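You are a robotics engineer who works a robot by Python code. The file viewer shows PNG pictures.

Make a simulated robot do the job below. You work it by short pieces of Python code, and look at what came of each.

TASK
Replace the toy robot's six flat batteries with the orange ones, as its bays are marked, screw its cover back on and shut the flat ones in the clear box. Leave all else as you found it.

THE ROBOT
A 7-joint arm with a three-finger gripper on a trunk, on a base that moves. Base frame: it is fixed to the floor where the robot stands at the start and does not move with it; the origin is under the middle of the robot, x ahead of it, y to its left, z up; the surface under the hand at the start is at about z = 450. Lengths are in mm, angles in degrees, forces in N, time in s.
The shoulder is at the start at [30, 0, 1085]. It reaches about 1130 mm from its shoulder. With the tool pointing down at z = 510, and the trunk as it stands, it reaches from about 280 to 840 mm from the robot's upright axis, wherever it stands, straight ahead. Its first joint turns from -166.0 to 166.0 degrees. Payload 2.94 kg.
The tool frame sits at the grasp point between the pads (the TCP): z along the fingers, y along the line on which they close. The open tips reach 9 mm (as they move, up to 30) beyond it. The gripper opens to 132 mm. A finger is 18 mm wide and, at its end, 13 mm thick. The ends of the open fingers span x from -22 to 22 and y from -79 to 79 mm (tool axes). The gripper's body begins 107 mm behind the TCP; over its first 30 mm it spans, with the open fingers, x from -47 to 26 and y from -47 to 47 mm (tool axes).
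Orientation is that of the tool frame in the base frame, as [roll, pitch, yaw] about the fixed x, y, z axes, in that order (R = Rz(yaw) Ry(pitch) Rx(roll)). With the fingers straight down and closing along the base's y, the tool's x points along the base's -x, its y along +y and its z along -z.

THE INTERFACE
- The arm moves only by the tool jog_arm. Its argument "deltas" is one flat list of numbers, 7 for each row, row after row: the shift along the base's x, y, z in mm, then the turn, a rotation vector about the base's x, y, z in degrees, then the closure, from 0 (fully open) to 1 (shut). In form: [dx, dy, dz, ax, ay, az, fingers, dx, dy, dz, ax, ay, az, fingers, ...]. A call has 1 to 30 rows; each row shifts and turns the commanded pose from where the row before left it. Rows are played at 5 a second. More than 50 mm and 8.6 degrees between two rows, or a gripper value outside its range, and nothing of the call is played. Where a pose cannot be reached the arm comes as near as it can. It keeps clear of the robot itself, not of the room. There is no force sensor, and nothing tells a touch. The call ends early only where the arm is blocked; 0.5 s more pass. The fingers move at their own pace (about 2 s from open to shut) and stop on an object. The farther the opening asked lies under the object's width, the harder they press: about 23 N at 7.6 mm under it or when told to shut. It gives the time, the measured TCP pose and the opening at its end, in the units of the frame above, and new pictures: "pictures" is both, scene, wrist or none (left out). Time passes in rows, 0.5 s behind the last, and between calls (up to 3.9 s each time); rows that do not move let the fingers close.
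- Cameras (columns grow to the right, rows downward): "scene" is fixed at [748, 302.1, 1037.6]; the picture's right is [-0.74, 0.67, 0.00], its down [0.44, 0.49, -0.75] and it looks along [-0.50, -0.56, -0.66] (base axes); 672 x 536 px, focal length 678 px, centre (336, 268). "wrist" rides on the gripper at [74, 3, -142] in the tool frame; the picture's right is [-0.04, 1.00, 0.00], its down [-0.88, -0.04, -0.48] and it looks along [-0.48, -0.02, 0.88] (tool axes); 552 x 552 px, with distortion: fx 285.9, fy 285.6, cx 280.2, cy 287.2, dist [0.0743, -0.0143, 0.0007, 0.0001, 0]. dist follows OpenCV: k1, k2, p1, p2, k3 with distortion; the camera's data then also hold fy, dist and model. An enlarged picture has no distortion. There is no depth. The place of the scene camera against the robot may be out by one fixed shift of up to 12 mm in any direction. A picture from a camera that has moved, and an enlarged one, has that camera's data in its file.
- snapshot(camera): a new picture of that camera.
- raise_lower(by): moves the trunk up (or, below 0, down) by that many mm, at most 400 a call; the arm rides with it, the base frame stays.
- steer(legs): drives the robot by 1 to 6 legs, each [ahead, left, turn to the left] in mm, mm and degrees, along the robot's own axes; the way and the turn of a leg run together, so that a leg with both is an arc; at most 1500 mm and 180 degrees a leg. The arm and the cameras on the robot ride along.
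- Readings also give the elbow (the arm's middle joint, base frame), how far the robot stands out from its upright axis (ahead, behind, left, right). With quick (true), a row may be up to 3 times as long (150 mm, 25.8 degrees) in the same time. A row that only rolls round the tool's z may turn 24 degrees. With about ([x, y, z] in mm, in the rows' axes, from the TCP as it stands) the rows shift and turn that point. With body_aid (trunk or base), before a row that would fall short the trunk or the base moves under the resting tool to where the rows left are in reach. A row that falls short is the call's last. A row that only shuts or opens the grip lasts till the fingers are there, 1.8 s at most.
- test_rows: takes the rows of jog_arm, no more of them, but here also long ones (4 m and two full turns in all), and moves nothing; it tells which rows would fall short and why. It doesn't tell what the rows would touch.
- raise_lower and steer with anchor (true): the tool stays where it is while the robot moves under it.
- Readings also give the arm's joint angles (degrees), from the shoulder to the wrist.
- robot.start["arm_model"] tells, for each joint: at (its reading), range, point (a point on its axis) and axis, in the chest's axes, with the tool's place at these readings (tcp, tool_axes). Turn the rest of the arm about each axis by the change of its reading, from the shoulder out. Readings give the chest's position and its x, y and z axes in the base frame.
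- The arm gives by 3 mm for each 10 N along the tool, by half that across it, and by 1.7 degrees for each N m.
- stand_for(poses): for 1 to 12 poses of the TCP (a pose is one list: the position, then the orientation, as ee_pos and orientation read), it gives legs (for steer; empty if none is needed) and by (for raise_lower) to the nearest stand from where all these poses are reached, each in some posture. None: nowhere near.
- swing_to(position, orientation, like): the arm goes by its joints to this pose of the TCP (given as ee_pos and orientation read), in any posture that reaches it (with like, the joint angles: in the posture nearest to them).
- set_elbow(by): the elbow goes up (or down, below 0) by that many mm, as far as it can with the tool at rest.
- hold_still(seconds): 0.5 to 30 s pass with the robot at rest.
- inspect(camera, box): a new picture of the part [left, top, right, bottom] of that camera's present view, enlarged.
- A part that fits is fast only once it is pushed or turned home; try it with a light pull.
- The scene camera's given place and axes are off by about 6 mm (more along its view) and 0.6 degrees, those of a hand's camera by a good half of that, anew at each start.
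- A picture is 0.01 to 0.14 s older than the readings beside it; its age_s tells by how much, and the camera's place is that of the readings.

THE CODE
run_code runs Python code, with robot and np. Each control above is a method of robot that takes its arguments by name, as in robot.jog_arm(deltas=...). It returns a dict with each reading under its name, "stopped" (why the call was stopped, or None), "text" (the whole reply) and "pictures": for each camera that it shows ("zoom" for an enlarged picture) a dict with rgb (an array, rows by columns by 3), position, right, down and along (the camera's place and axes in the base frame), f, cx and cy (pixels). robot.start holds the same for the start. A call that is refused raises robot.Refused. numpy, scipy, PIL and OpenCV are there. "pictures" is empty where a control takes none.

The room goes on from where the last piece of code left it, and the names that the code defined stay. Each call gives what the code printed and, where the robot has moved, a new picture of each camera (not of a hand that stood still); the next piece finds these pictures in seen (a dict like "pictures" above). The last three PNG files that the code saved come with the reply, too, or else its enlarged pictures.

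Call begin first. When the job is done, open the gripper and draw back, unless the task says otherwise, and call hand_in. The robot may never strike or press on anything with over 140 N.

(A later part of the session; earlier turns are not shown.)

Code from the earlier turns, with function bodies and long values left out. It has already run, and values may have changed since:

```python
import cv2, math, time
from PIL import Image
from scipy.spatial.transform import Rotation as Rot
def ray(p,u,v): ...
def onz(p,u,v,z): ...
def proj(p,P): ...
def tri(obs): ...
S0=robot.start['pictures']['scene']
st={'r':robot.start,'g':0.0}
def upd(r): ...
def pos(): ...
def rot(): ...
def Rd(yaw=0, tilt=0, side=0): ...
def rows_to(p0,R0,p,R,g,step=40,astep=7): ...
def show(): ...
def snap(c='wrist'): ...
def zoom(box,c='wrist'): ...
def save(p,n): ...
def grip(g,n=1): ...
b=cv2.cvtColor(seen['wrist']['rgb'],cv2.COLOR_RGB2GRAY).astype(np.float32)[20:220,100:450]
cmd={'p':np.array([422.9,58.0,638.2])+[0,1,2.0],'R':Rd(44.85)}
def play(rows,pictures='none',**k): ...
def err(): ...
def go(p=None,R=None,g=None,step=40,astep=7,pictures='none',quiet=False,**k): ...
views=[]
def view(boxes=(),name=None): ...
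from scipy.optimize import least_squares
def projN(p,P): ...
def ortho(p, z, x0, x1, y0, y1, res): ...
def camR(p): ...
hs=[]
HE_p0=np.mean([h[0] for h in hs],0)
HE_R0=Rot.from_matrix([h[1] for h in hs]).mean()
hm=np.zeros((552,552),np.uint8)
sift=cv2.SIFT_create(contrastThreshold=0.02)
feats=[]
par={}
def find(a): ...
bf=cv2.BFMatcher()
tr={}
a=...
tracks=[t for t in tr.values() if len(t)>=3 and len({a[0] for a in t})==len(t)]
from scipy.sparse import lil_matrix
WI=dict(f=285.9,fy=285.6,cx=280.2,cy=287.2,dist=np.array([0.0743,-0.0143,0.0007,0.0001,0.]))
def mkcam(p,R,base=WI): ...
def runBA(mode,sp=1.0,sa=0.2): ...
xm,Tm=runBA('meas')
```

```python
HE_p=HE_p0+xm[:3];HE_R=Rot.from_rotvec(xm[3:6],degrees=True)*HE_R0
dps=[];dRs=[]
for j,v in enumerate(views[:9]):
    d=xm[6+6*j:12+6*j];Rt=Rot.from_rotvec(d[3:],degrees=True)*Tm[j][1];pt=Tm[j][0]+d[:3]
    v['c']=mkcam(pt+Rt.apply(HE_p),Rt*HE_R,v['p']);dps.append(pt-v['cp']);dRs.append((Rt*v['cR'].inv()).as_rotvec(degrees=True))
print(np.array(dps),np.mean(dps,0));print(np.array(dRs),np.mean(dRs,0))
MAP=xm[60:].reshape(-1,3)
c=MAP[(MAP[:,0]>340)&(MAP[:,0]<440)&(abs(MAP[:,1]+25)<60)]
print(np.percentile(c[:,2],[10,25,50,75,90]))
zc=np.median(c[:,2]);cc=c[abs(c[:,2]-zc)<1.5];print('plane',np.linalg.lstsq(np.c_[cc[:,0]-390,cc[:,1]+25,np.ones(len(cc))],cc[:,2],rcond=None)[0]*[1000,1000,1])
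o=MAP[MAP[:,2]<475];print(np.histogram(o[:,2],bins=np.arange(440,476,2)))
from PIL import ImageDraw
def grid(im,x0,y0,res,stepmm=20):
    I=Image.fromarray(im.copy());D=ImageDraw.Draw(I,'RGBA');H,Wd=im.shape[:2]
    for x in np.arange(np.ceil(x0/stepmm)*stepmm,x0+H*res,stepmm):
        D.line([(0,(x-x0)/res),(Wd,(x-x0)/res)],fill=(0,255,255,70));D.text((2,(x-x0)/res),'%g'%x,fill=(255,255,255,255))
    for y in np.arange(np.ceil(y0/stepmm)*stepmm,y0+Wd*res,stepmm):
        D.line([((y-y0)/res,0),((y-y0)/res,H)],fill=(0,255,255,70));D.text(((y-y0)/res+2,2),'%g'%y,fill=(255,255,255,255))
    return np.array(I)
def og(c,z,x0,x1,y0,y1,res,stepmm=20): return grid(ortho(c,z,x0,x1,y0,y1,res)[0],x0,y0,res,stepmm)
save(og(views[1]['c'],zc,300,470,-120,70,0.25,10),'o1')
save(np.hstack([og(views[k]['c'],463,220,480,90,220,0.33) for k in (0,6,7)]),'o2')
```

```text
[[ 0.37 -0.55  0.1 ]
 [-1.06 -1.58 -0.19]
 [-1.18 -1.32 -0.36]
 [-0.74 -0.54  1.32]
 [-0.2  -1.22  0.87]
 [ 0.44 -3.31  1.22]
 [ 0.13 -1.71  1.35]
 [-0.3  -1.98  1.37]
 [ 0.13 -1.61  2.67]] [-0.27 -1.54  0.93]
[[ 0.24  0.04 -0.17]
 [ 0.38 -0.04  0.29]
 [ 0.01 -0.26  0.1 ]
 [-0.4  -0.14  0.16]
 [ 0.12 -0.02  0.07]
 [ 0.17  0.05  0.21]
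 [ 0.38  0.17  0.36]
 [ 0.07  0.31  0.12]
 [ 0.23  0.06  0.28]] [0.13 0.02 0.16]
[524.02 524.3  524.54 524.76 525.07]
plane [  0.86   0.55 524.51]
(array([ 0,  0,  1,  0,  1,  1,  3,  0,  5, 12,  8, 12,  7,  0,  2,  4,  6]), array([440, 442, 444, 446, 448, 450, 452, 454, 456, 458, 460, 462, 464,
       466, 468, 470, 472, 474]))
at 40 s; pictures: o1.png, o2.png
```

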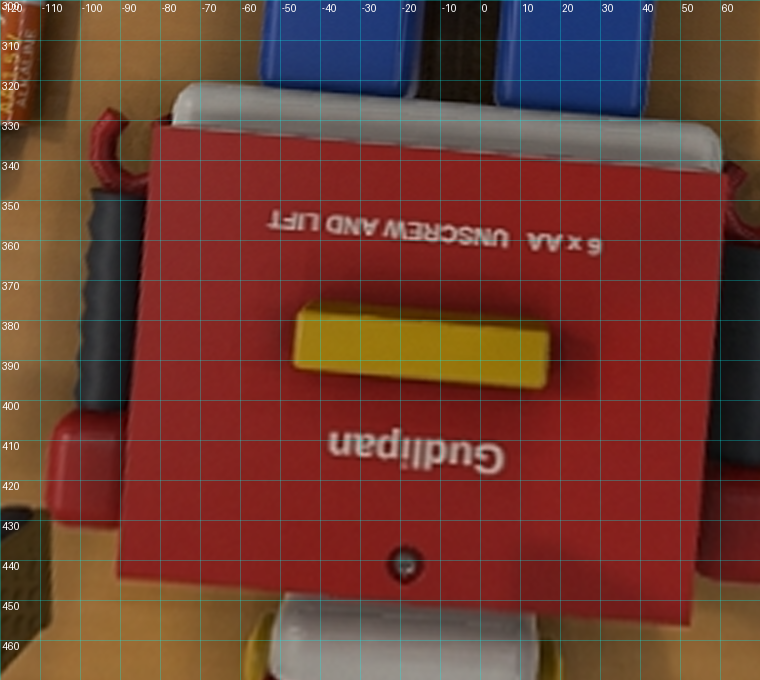

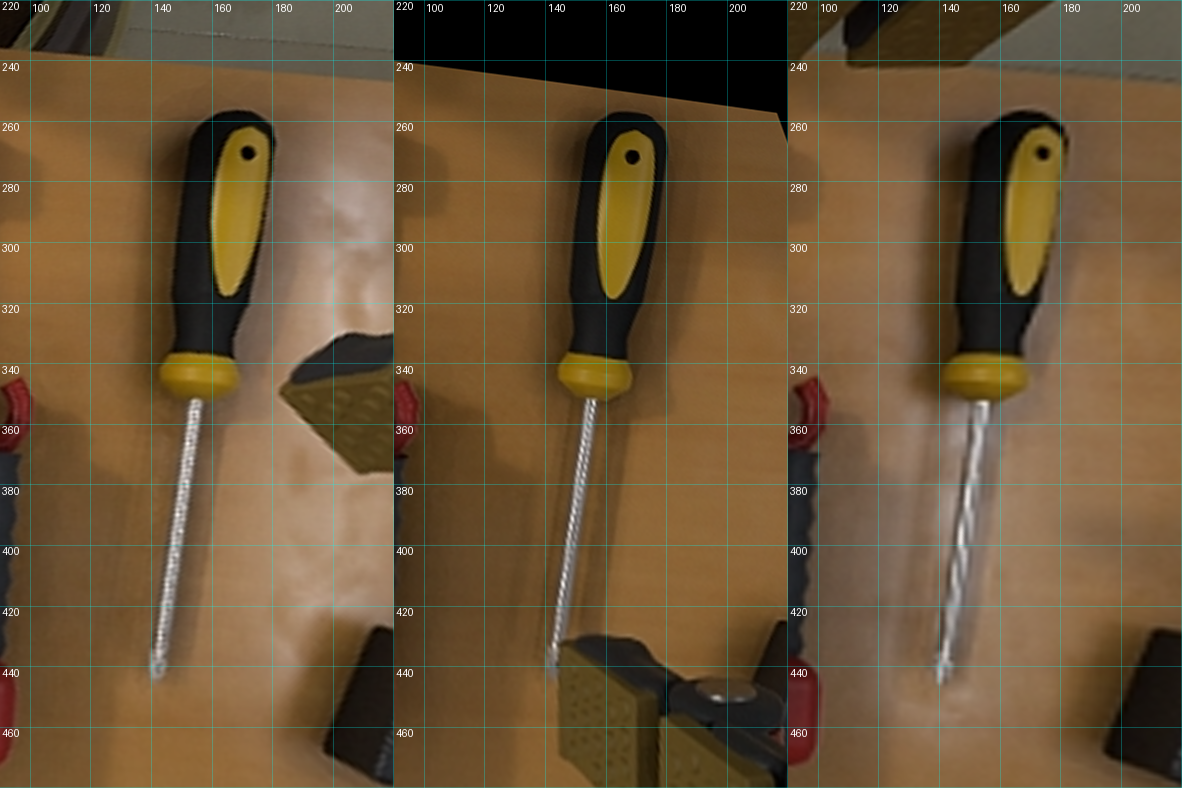

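```python
cmd['p']=cmd['p']+np.mean(dps,0);cmd['R']=Rot.from_rotvec(np.mean(dRs,0),degrees=True)*cmd['R']
def fix(p,wc=0.5):
    # corrected camera for a wrist picture: blend of read and commanded pose, calibrated mounting
    Rt=Rot.from_matrix(camR(p))*HE_R0.inv();pt=p['position']-Rt.apply(HE_p0)
    if wc>0 and np.linalg.norm(pt-cmd['p'])<4:
        pt=pt+(cmd['p']-pt)*wc;Rt=Rot.from_rotvec((cmd['R']*Rt.inv()).as_rotvec()*wc*0.5)*Rt
    c=mkcam(pt+Rt.apply(HE_p),Rt*HE_R,p);c['tp']=pt;c['tR']=Rt;return c
def wnow():
    return fix(snap())
def wz(P,half=46,c=None):
    # zoom of wrist camera around a 3D point
    c=c or wnow();u,v=projN(c,P);u=np.clip(u,half,552-half);v=np.clip(v,half,552-half)
    return fix(zoom([u-half,v-half,u+half,v+half]))
SC={'dp':np.zeros(3),'dR':Rot.identity()}
def sfix(p): return mkcam(p['position']+SC['dp'],SC['dR']*Rot.from_matrix(camR(p)),p)
def sz(P,half=56):
    u,v=projN(sfix(S0),P);h=half*536/672;u=np.clip(u,half,672-half);v=np.clip(v,h,536-h)
    return sfix(zoom([u-half,v-h,u+half,v+h],'scene'))
SCREW=np.array([441,-18.6,524.5])
go([400,50,680],Rd(90));go([441,55,585],Rd(90));robot.hold_still(seconds=0.5)
A=wz(SCREW);
go([445,200,540],Rd(90),step=30) if False else None
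B=sz(SCREW);C=sz([440,142,455])
def crop(c,P,h,s):
    u,v=projN(c,P);M=np.array([[s,0,h*s-u*s],[0,s,h*s-v*s]]);return cv2.warpAffine(c['rgb'],M,(int(2*h*s),int(2*h*s)),flags=cv2.INTER_CUBIC)
save(np.hstack([crop(A,SCREW,70,3.5),crop(B,SCREW,70,3.5)]),'screw');save(C,'tip')
```

```text
at [400.  50. 680.] err [-0.7  1.1  0.3] [ 0.1  0.5 -0.1] w 131.2
  at [441.  55. 585.] err [-0.5  1.7  2.5] [ 0.   0.5 -0.2] w 131.2
at 44 s; pictures: scene, wrist, screw.png, tip.png
```

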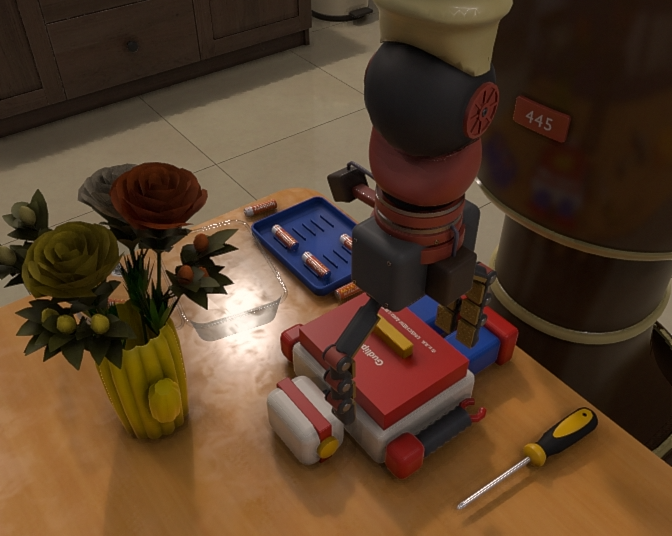

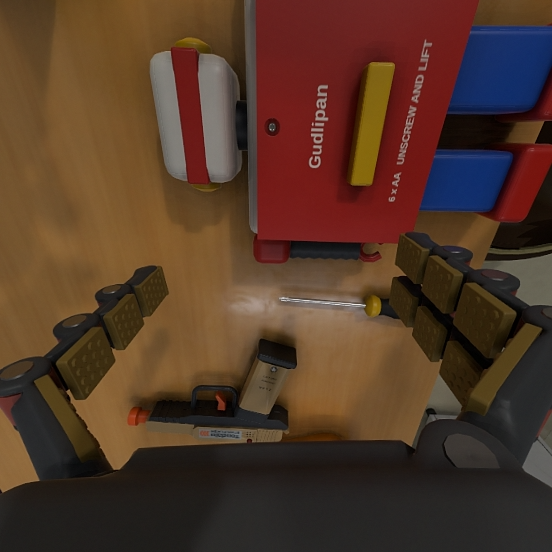

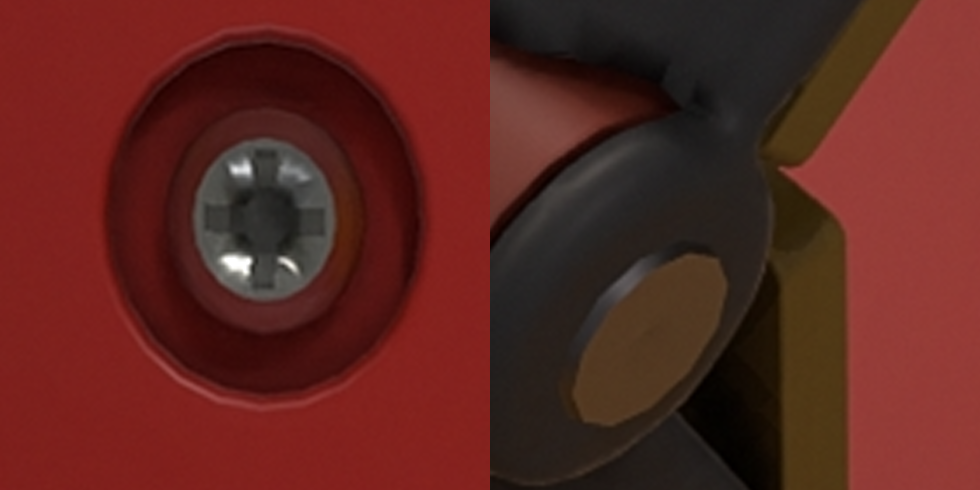

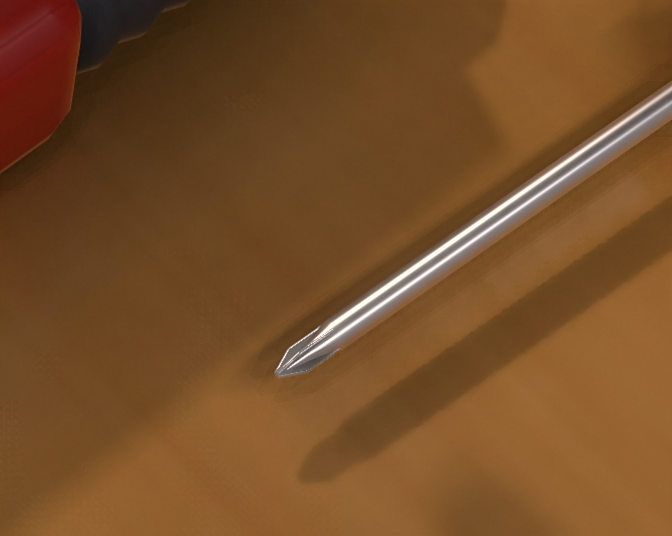

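```python
print('screw top from A',onz(A,*(projN(A,SCREW)+(np.array([265,217])-245)/3.5),524.5))
go([380,0,700],Rd(45));go([340,-250,700],Rd(0));robot.hold_still(seconds=0.5)
W4=wnow();ZB=fix(zoom([170,170,400,400]));ZF=fix(zoom([300,280,552,500]))
def match(cA,cB,P,half=14,res=0.2,srch=16):
    a=ortho(cA,P[2],P[0]-half,P[0]+half,P[1]-half,P[1]+half,res)[0]
    b=ortho(cB,P[2],P[0]-half-srch,P[0]+half+srch,P[1]-half-srch,P[1]+half+srch,res)[0]
    g=lambda i:cv2.GaussianBlur(cv2.cvtColor(i,cv2.COLOR_RGB2GRAY).astype(np.float32),(0,0),1.5)
    m=cv2.matchTemplate(g(b),g(a),cv2.TM_CCOEFF_NORMED);_,s,_,l=cv2.minMaxLoc(m)
    return np.array([l[1]*res-srch,l[0]*res-srch,0]),s
obs=[]
for P,k in [((413,-16,524.5),1),((356,-42,524.5),1),((361,20,524.5),1),((441,-18.6,524.5),1),((456.3,52.2,524.5),1),((444.3,-91,524.5),1),((331,-82.2,524.5),1),((342.7,60.5,524.5),1),((270,167,476),6),((438,142.5,462),0),((345,156,464),6),((315,-282,461),4),((318,-209,461),4),((255,-204,461),4)]:
    P=np.array(P,float);z=sz(P);d,s=match(views[k]['c'],z,P);print(P,d,round(s,2));obs.append((P,ray(z,*projN(z,P+d))[1],s))
save(ZB,'zb');save(ZF,'zf')
```

```text
screw top from A [440.36 -19.3  524.5 ]
  at [380.   0. 700.] err [ 1.5 -0.1  1.5] [ 0.28 -0.   -0.2 ] w 131.2
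  at [ 340. -250.  700.] err [ 1.2 -0.8 -0.3] [ 0.4 -0.  -0.2] w 131.2
[413.  -16.  524.5] [ 5.4 -0.6  0. ] 0.79
[356.  -42.  524.5] [7.  0.2 0. ] 0.53
[361.   20.  524.5] [ 7.  -1.6  0. ] 0.83
[441.  -18.6 524.5] [ 16. -16.   0.] 0.39
[456.3  52.2 524.5] [16.  -3.4  0. ] 0.68
[444.3 -91.  524.5] [-12.2 -16.    0. ] 0.73
[331.  -82.2 524.5] [10.6 15.2  0. ] 0.65
[342.7  60.5 524.5] [-16.    9.4   0. ] 0.41
[270. 167. 476.] [12. -5.  0.] 0.6
[438.  142.5 462. ] [ 4.4 -5.   0. ] 0.73
[345. 156. 464.] [ 3.4 -4.8  0. ] 0.75
[ 315. -282.  461.] [4.2 0.  0. ] 0.87
[ 318. -209.  461.] [4.4 2.8 0. ] 0.81
[ 255. -204.  461.] [6.2 2.4 0. ] 0.82
at 49 s; pictures: scene, wrist, zb.png, zf.png
```

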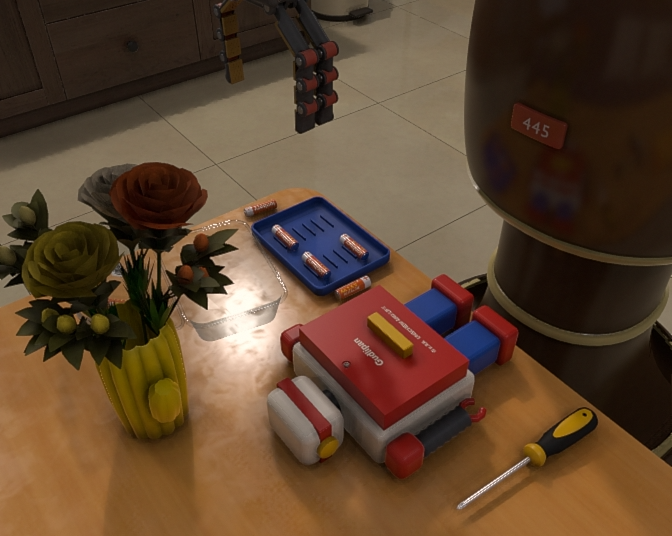

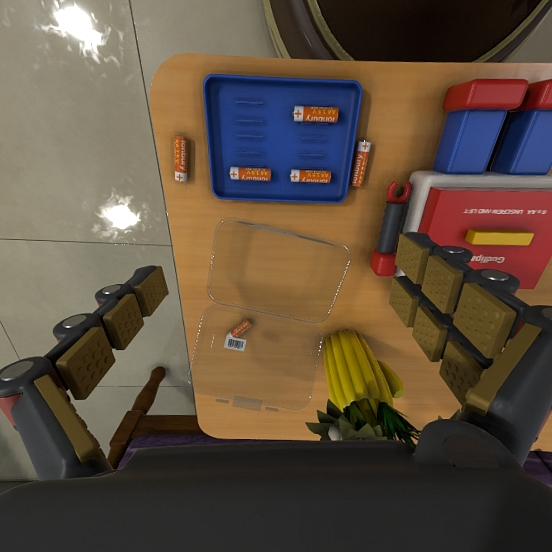

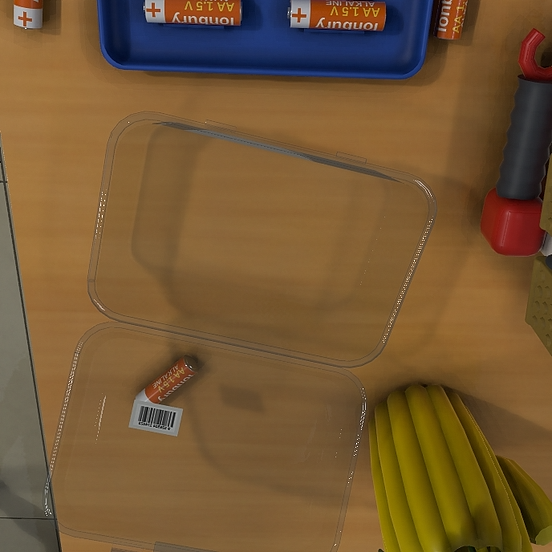

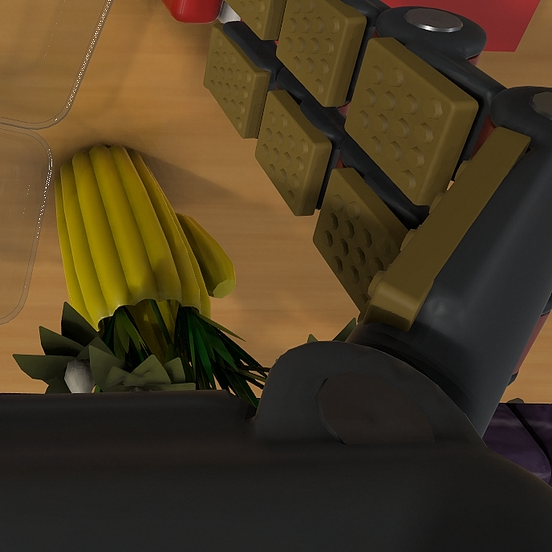

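```python
z=zoom([250,260,530,490],'scene')
ob=[obs[i][:2] for i in (0,1,2,9,11,12,13)]
for P,uv in [((331,-82.2,524.5),(314,57.5)),((342.7,60.5,524.5),(520,232)),((456.3,52.2,524.5),(324,360)),((444.3,-91,524.5),(125,157.5)),((441,-18.6,524.5),(234,242.5))]:
    ob.append((np.array(P,float),ray(z,*uv)[1]))
def f(x):
    R=Rot.from_rotvec(x[3:],degrees=True);o=[]
    for P,d in ob:
        q=P-(S0['position']+x[:3]);dd=R.apply(d);o+=list(np.cross(q,dd)/0.5)
    return np.r_[o,x/[7,7,7,.6,.6,.6]]
s=least_squares(f,np.zeros(6),loss='soft_l1');print(s.x,np.linalg.norm(f(s.x)[:-6].reshape(-1,3),axis=1)*0.5)
SC['dp']=s.x[:3];SC['dR']=Rot.from_rotvec(s.x[3:],degrees=True);SS=sfix(S0)
V8=views[8]['c']
print('bud a',tri([(SS,201,243),(V8,139,377)]),tri([(SS,185,273),(V8,139,377)]),tri([(SS,185,273),(V8,135,345)]),tri([(SS,201,243),(V8,135,345)]))
print('red rose',tri([(SS,160,190),(V8,50,465)]))
print('vase base',onz(SS,155,438,450),onz(W4,340,331,450))
print('label',tri([(W4,235,344),(views[2]['c'],1316-1104,431),(views[3]['c'],410,955-552),(views[6]['c'],62,1400-1104)]))
print('b6',tri([(W4,241,327),(views[2]['c'],1329-1104,405),(views[3]['c'],405,926-552),(views[1]['c'],577-552,339)]))
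def test(path):
    p,R=cmd['p'],cmd['R'];rows=[]
    for q,Q in path:
        rows+=rows_to(p,R,q,Q,st['g'],400,60);p,R=np.array(q,float),Q
    r=robot.test_rows(deltas=[float(x) for row in rows for x in row]);print(len(rows),r['text'])
for P in ([600,110,615],[540,120,615]):
    test([([400,100,700],Rd(0)),(P,Rd(0,-75))])
    test([([400,100,700],Rd(0)),(P,Rd(-60,-75))])
    test([([400,100,700],Rd(0)),(P,Rd(-90,-75))])
```

```text
[ 1.64  8.07 18.25  0.33 -0.18  0.2 ] [0.19 0.32 0.32 0.7  2.82 0.71 0.14 1.67 0.43 0.83 0.96 0.3 ]
bud a (array([544.56, -80.74, 697.62]), [5.1, 5.1]) (array([566.28, -81.12, 682.35]), [0.0, 0.0]) (array([556.1 , -96.52, 660.87]), [5.07, 5.07]) (array([534.19, -94.64, 678.9 ]), [9.95, 9.95])
red rose (array([ 560.8 , -110.21,  750.88]), [3.19, 3.19])
vase base [ 615.65 -123.96  450.  ] [ 566.79 -157.86  450.  ]
label (array([ 536.36, -324.48,  511.15]), [0.14, 0.43, 0.86, 0.69])
b6 (array([ 547.55, -323.45,  459.92]), [3.38, 1.19, 2.68, 2.42])
3 every row is in reach
3 every row is in reach
3 every row is in reach
3 every row is in reach
3 every row is in reach
3 every row is in reach
at 49 s; pictures: scene, wrist, 084_zoom.png
```

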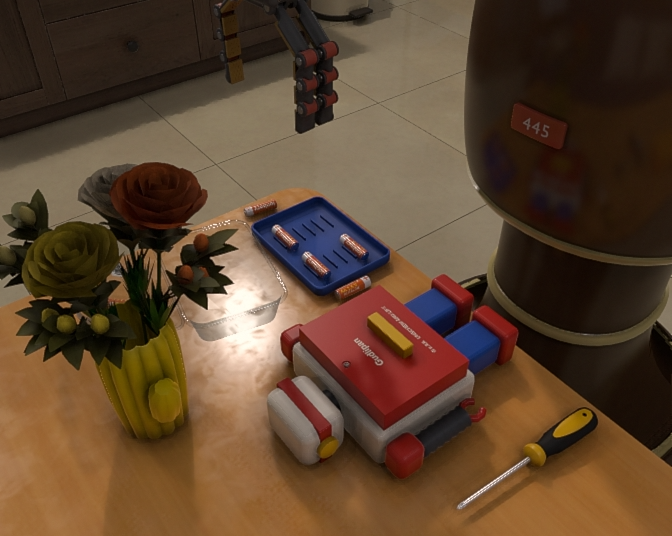

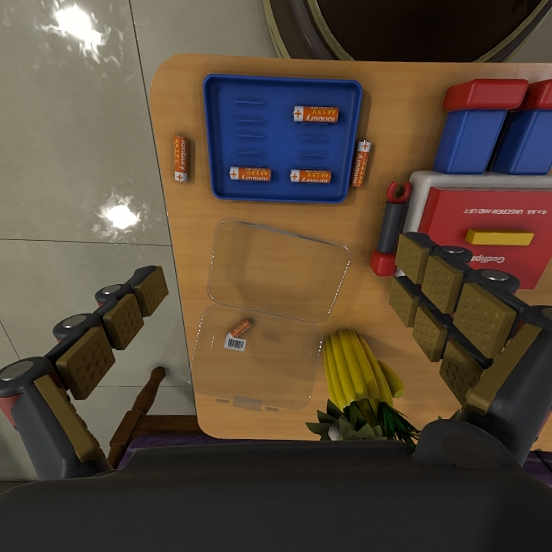

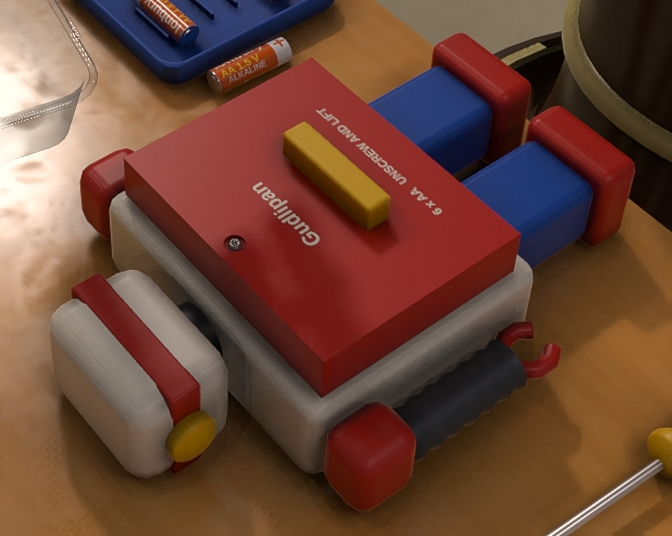

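```python
def G(w): return float(np.clip(1-w/132.2,0,1))
SD_YAW=-8.0;SDG=np.array([287.0,163.8])
go([370,0,700],Rd(0),g=G(50));go([330,160,620],Rd(SD_YAW));go([*SDG,525],Rd(SD_YAW));robot.hold_still(seconds=0.5);show()
c=wnow();Z=wz([300,160,463],110,c)
save(og(Z,463,235,400,115,215,0.25,10),'o1');save(sz([287,164,490],100),'s')
P0=[520,120,620]
for yaw in (110,140,165):
    test([([400,160,640],Rd(80)),([480,130,660],Rd(yaw)),(P0,Rd(yaw,82))])
```

```text
at [370.   0. 700.] err [-0.  -1.5  1.5] [ 0.3  0.1 -0.1] w 49.5
  at [330. 160. 620.] err [0.8 1.1 1.9] [-0.2   0.03 -0.2 ] w 49.5
  at [287.  163.8 525. ] err [0.1 3.2 1.6] [ 0.1  -0.01 -0.2 ] w 49.5
t 53.3 pos [287.1, 167.0, 526.6] ori [179.9, 0.0, 171.8] w 49.5 J [-32.7, 13.7, 91.4, 74.5, 30.0, 0.3, 10.8]
5 every row is in reach
5 every row is in reach
6 every row is in reach
at 54 s; pictures: scene, wrist, o1.png, s.png
```

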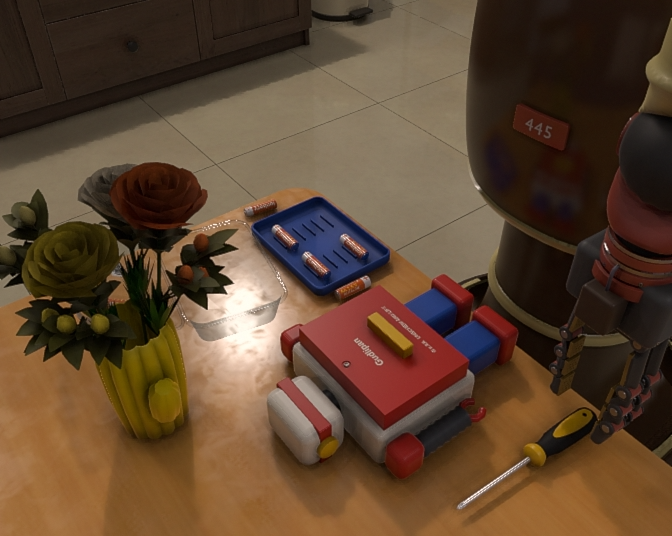

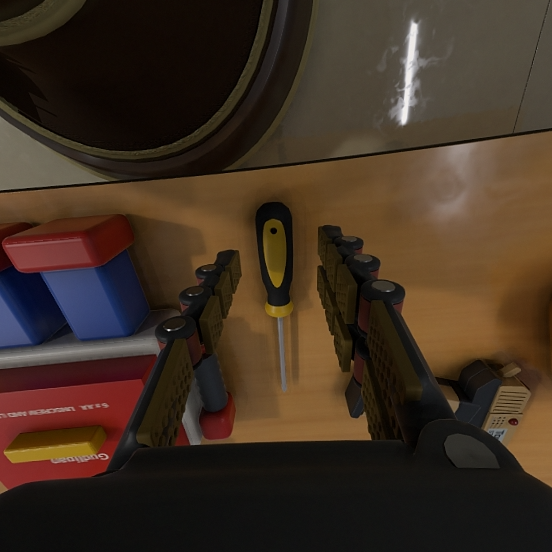

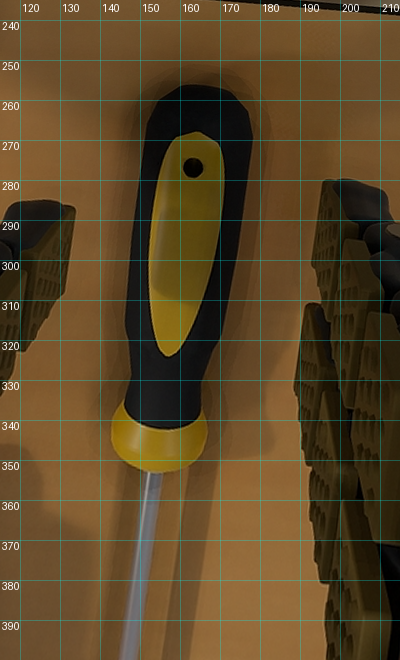

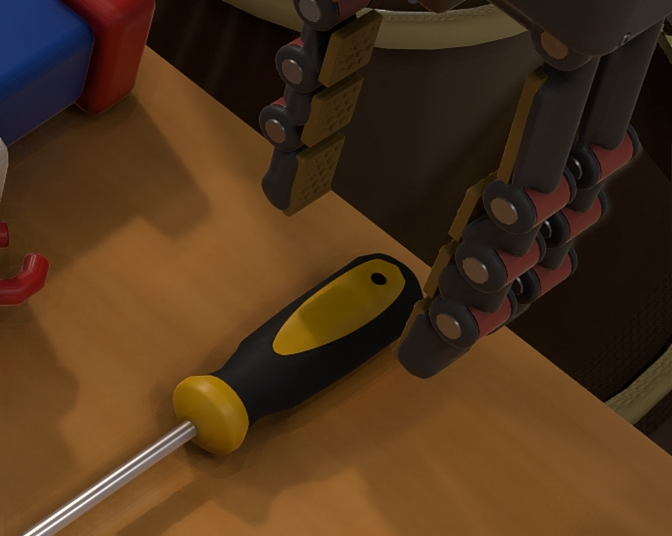

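```python
def tcam(c): return mkcam(HE_p,HE_R,c)   # camera in the tool frame
def ony(p,u,v,y):
    o,d=ray(p,u,v);return o+d*(y-o[1])/d[1]
Zt=zoom([215,190,345,320]);T=tcam(Zt);im=Image.fromarray(Zt['rgb']).resize((1104,1104),Image.BICUBIC);D=ImageDraw.Draw(im)
w=49.5
for (x0,x1,y) in [(-9,9,-w/2),(4,22,w/2),(-22,-4,w/2)]:
    q=projN(T,np.array([[x1,y,10],[x1,y,29],[x0,y,29],[x0,y,10]]))*2
    D.line([tuple(a) for a in q],fill=(0,255,255))
im.save('t.png')
s=sz([287,164,490],100);im=Image.fromarray(s['rgb']);D=ImageDraw.Draw(im)
for (x0,x1,y) in [(-9,9,-w/2),(4,22,w/2),(-22,-4,w/2)]:
    q=projN(s,pos()+rot().apply(np.array([[x1,y,10],[x1,y,29],[x0,y,29],[x0,y,10]])))
    D.line([tuple(a) for a in q],fill=(0,255,255))
im.resize((1008,804)).save('s.png')
for P in [(287,161.8,463),(395,147.8,463)]: print(Z['tR'].inv().apply(np.array(P)-Z['tp']))
```

```text
[-0.27 -2.62 62.83]
[-109.16   -1.4    62.81]
at 54 s; pictures: t.png, s.png
```

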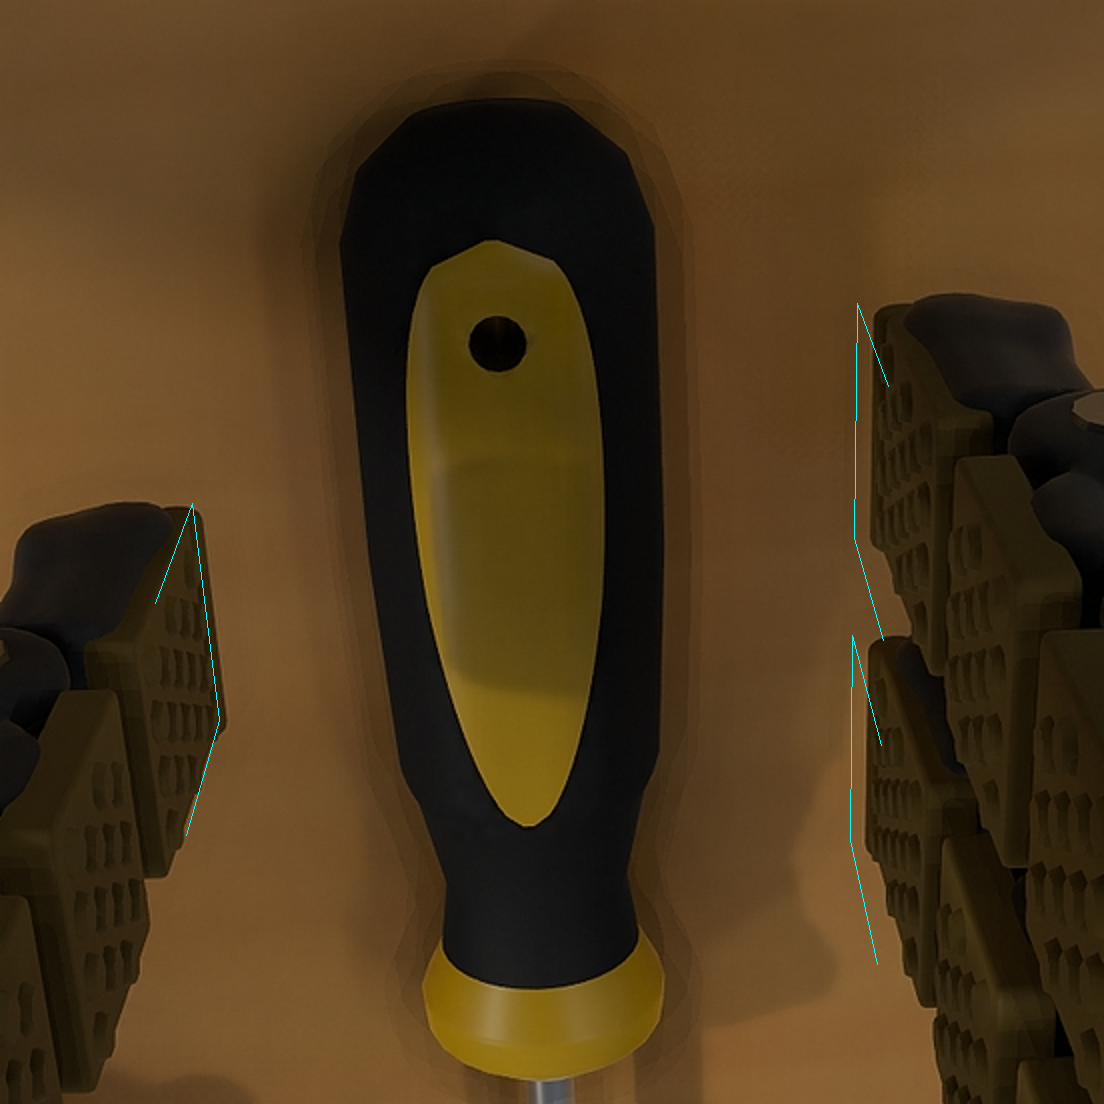

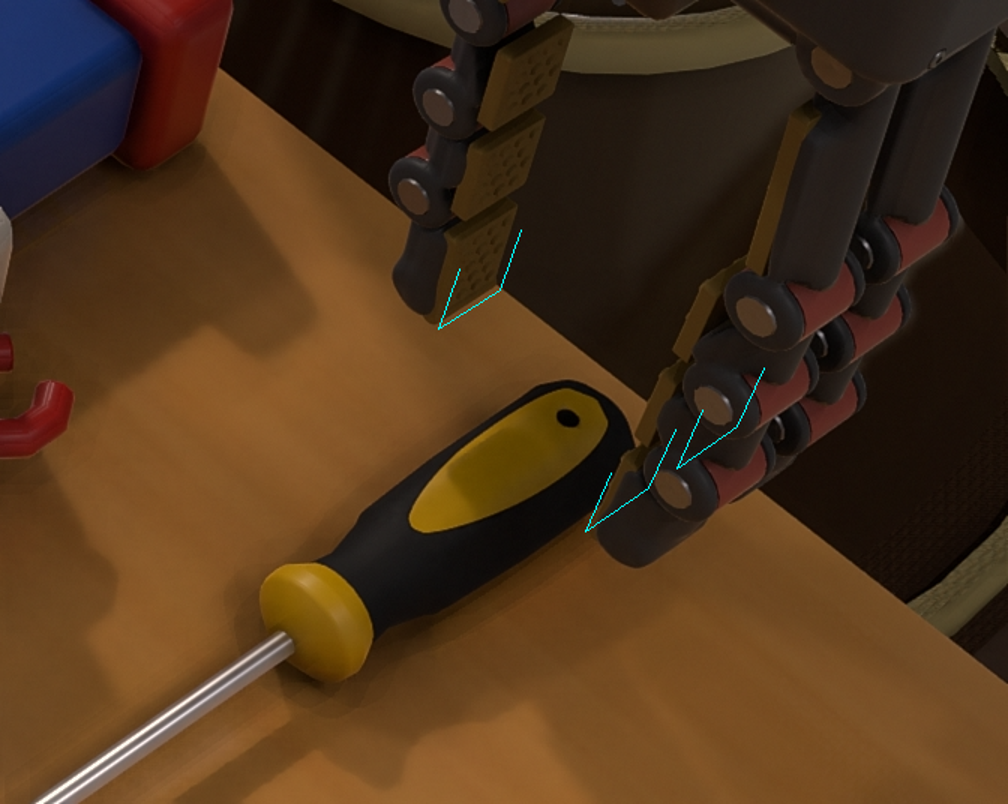

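```python
HE_p=HE_p+[0,-1.1,0]
_fix=fix
def fix(p,wc=0.25): return _fix(p,wc)
def rel(d=(0,0,0),rv=(0,0,0),g=None,**k):
    return go(cmd['p']+np.array(d,float),Rot.from_rotvec(rv,degrees=True)*cmd['R'],g,**k)
rel([-0.5,-3.3,-25],[0,0,-0.4],step=15);rel([0,0,-19.5],step=6)
save(sz([287,164,465],75),'s1')
print(grip(G(22),3),pos());print(grip(1.0,3),pos())
save(sz([287,164,465],75),'s2');save(zoom([215,190,345,320]),'t')
```

```text
at [286.5 160.5 500. ] err [0.  2.3 2. ] [ 0.41  0.04 -0.2 ] w 49.5
  at [286.5 160.5 480.5] err [0.9 1.9 1.1] [-0.07  0.21 -0.2 ] w 49.5
28.2 [286.8 162.  482. ]
28.2 [286.9 161.8 482. ]
at 58 s; pictures: scene, wrist, s1.png, s2.png, t.png
```

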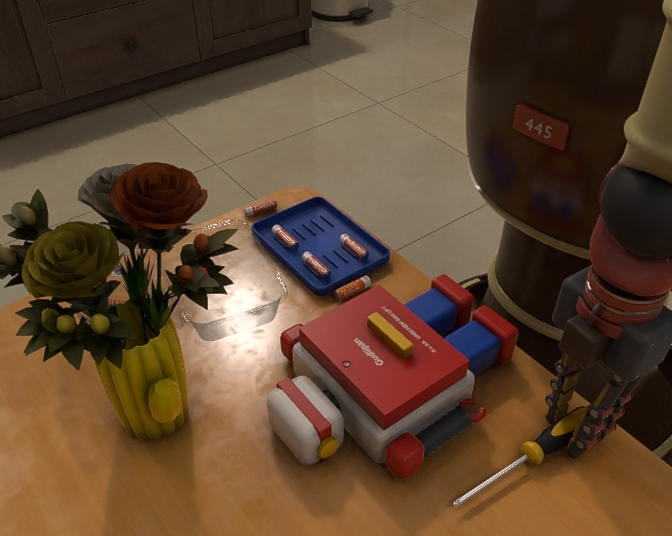

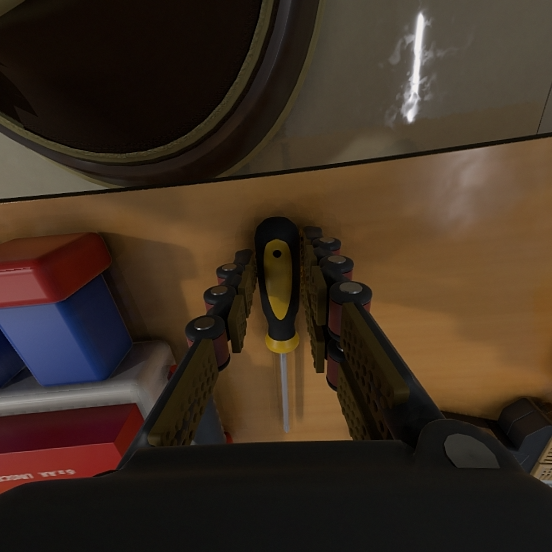

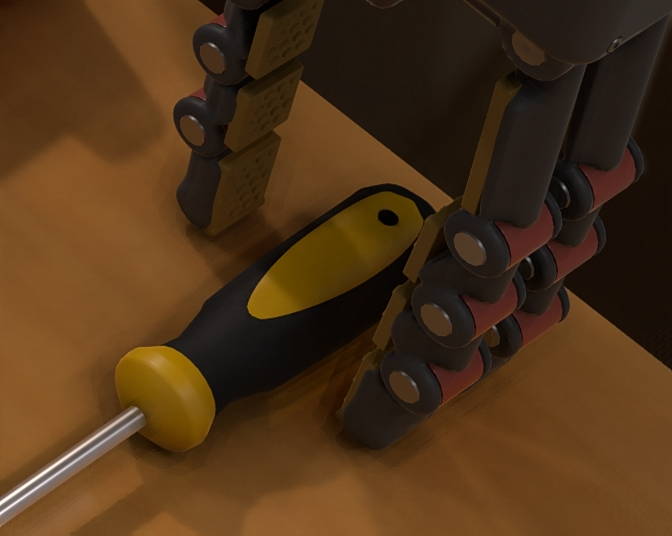

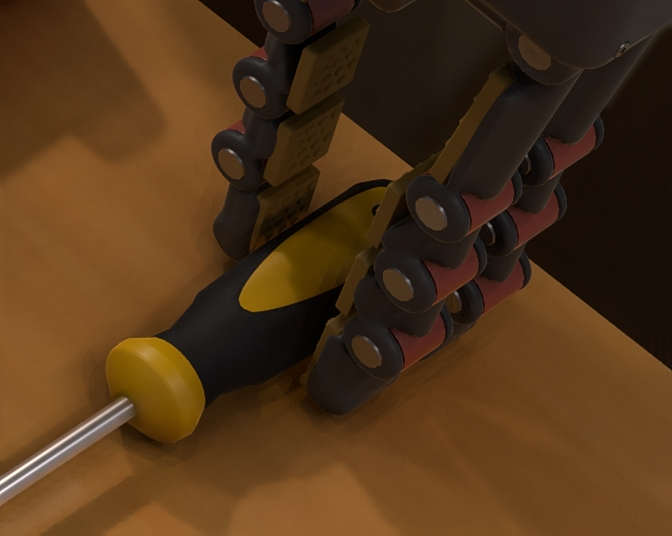

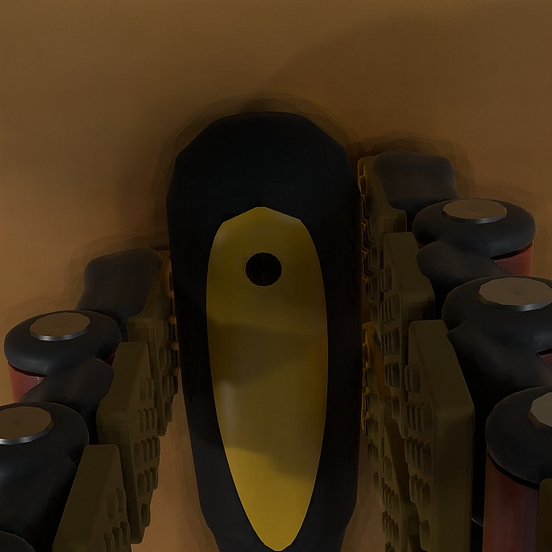

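```python
go([300,162,560],step=20);go([380,160,660])
PY=140
path=[([440,150,670],Rd(70)),([500,125,680],Rd(PY)),([505,128,660],Rd(PY,88))]
test(path)
for p,R in path: go(p,R)
show();robot.hold_still(seconds=0.5)
save(zoom([220,330,340,450]),'t')
```

```text
at [300. 162. 560.] err [1.2 1.4 0.4] [-0.13 -0.18 -0.2 ] w 28.2
  at [380. 160. 660.] err [1.5 0.4 1.1] [-0.13 -0.18 -0.2 ] w 28.2
6 every row is in reach
  at [440. 150. 670.] err [ 0.6  1.4 -1.1] [ 0.01  0.32 -0.2 ] w 28.2
  at [500. 125. 680.] err [1.3 1.1 0.8] [-0.32  0.4  -0.4 ] w 28.2
  at [505. 128. 660.] err [ 1.3  1.1 -0.3] [ 0.23 -0.08 -0.5 ] w 28.2
t 69.5 pos [506.3, 129.1, 659.7] ori [-173.6, -87.9, -46.9] w 28.2 J [-48.1, 43.9, 81.1, 48.3, -91.2, 87.8, -6.1]
at 70 s; pictures: scene, wrist, t.png
```

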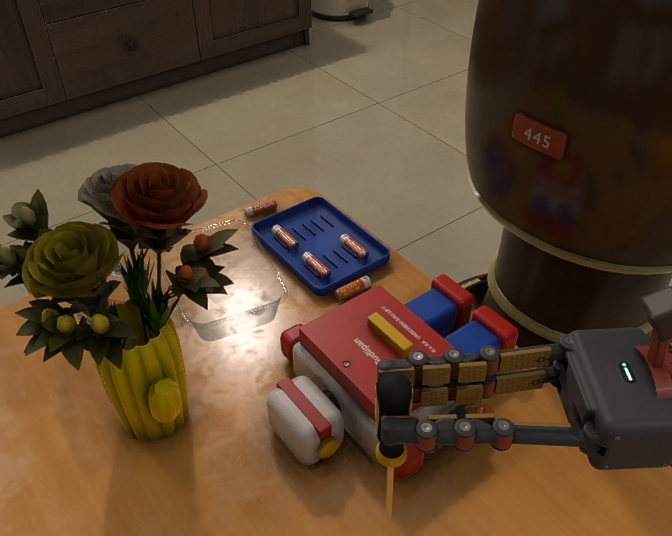

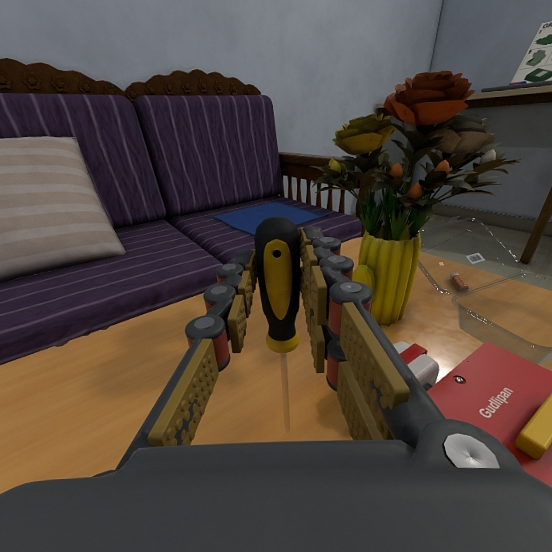

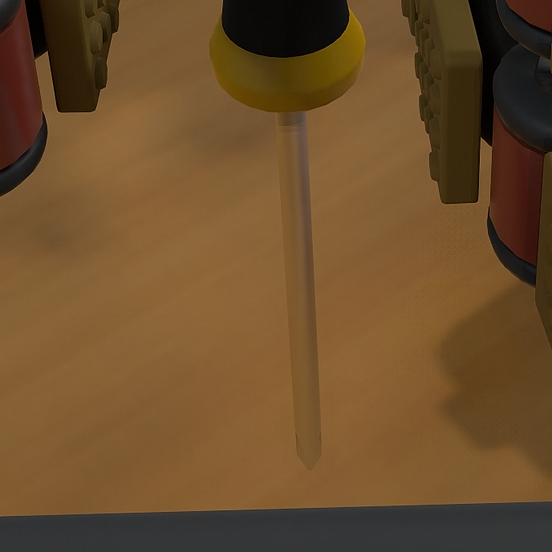

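```python
def onzt(p,u,v,z): return onz(p,u,v,z)
Zt=zoom([220,330,340,450]);T=tcam(Zt)
print('tip z=18.5',onz(T,311,470,18.5),'shaft top',onz(T,290,112,18.5))
s=sz([505,128,520],90);save(s,'s')
VS=wnow();ZL=fix(zoom([392,190,552,350]));save(ZL,'lid');ZV=fix(zoom([310,50,530,270]));save(ZV,'fl')
```

```text
tip z=18.5 [-156.1     0.08   18.5 ] shaft top [-68.17  -0.24  18.5 ]
at 70 s; pictures: s.png, lid.png, fl.png
```

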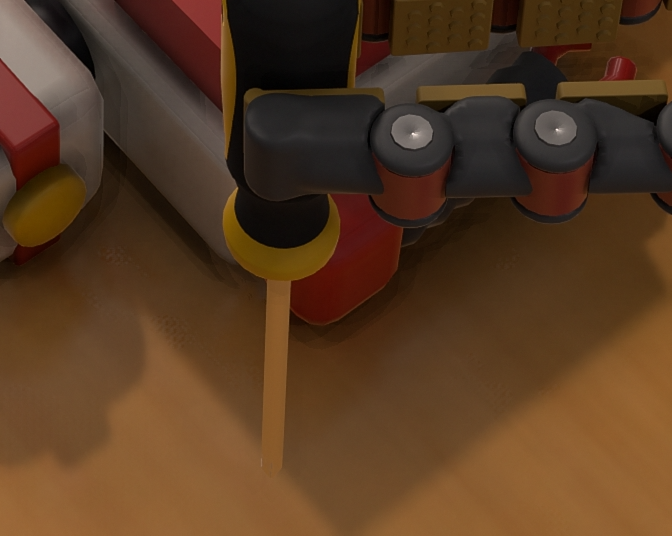

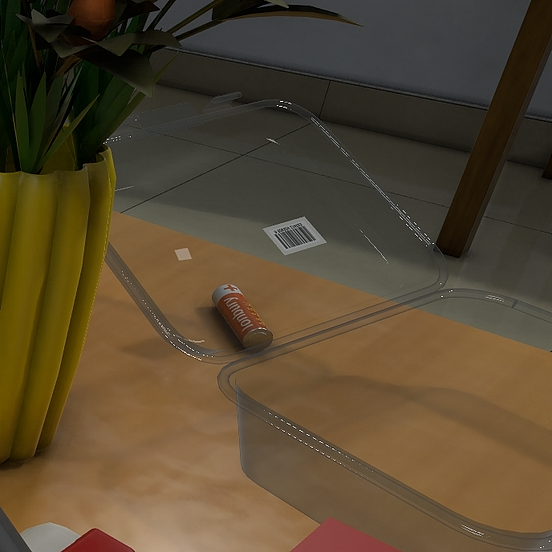

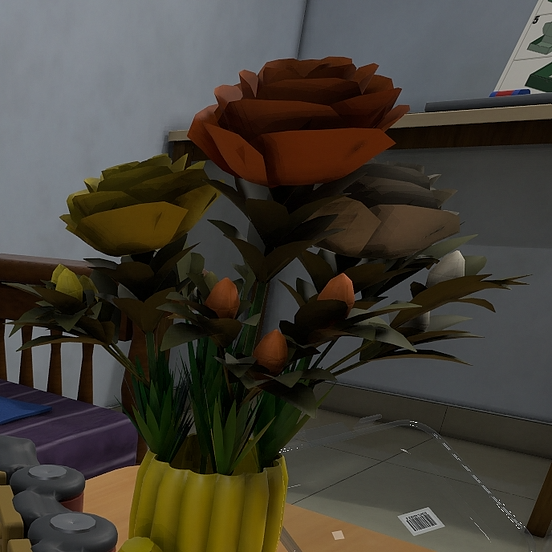

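```python
Q=np.array([0,0,18.5])
go([505,128,625],step=15);go([505,128,607.5],step=4)
print(grip(G(25.3),4))
TIP0=cmd['p']+cmd['R'].apply([-157,0,18.5]);print(TIP0)
FW=Rot.from_euler('z',PY,degrees=True).apply([-1,0,0])   # level direction in which the fingers point
def pivpose(tilt,phi,L,Q=Q):
    R=Rd(PY,tilt);d=FW*np.sin(np.radians(phi))+np.array([0,0,-np.cos(np.radians(phi))])
    return TIP0-d*L-R.apply(Q),R
def path_play(poses,g=None,step=40,astep=7,pictures='none'):
    if g is not None: st['g']=g
    p,R=cmd['p'],cmd['R'];rows=[]
    for q,Qr in poses:
        rows+=rows_to(p,R,q,Qr,st['g'],step,astep);p,R=np.array(q,float),Qr
    r=play(rows,pictures);e,ea=err();print('  at',p,'err',e,ea,'w',r['grip_width']);return r
def piv(a,b,n): return path_play([pivpose(*(np.array(a,float)+(np.array(b)-np.array(a))*t)) for t in np.linspace(0,1,n+1)[1:]])
piv((88,-2,157),(88,-2,154.5),2)
piv((88,-2,154.5),(70,6,152),10)
save(zoom([200,210,360,450]),'t')
```

```text
at [505. 128. 625.] err [0.4 2.4 1.1] [0.27 0.03 0.1 ] w 28.2
  at [505.  128.  607.5] err [1.  1.5 1.6] [-0.05  0.04 -0.3 ] w 28.2
28.2
[514.97 119.64 449.95]
  at [504.93 128.06 605.  ] err [0.57 1.74 1.9 ] [-0.06 -0.22 -0.1 ] w 28.2
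  at [489.48 141.02 607.44] err [1.02 0.68 1.56] [ 0.25  0.18 -0.31] w 28.2
at 76 s; pictures: scene, wrist, t.png
```

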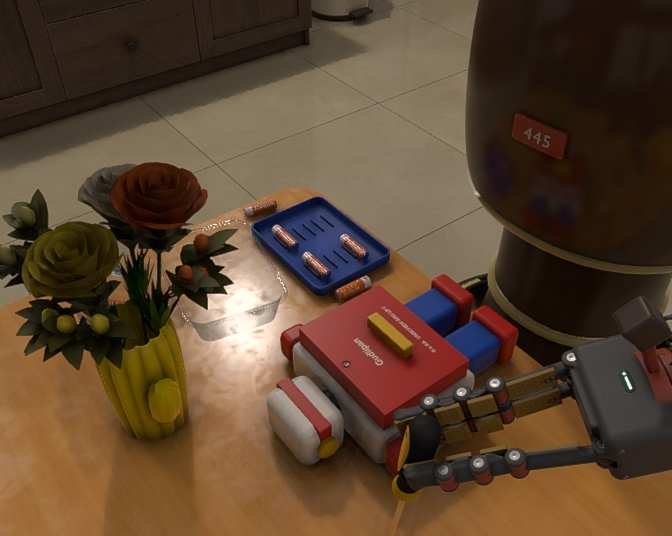

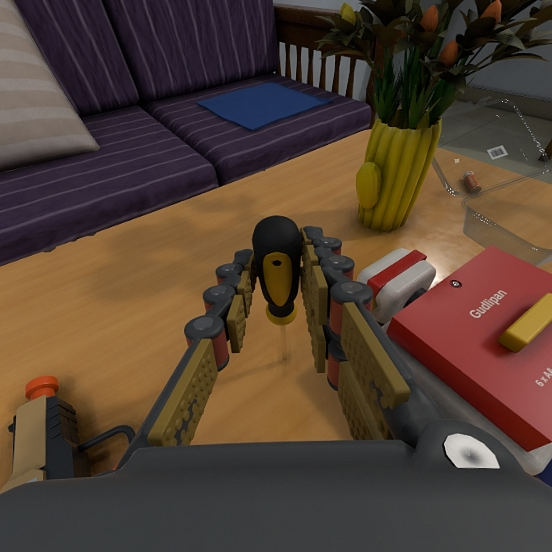

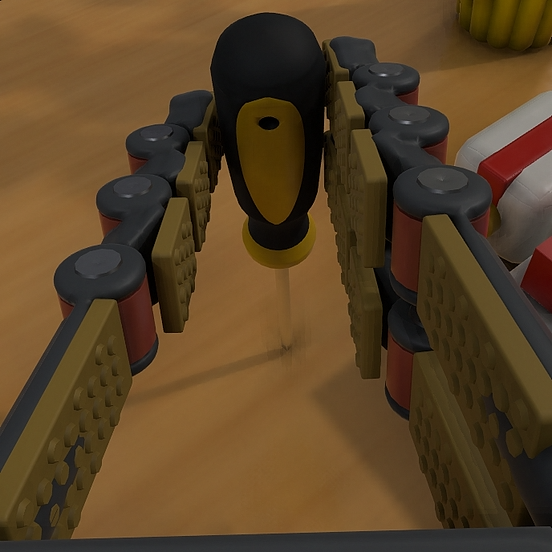

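```python
c=fix(zoom([200,210,360,450]));print('tip now',onz(c,286,350,449.5))
piv((70,6,152),(45,11,150),12)
c=fix(zoom([200,190,360,350]));save(c,'t');print(projN(c,TIP0))
save(sz(cmd['p']+cmd['R'].apply(Q),80),'s')
```

```text
tip now [516.89 121.37 449.5 ]
  at [483.02 146.44 610.28] err [1.68 0.16 0.52] [ 0.17 -0.01 -0.26] w 28.2
[290.6  343.43]
at 79 s; pictures: scene, wrist, t.png, s.png
```

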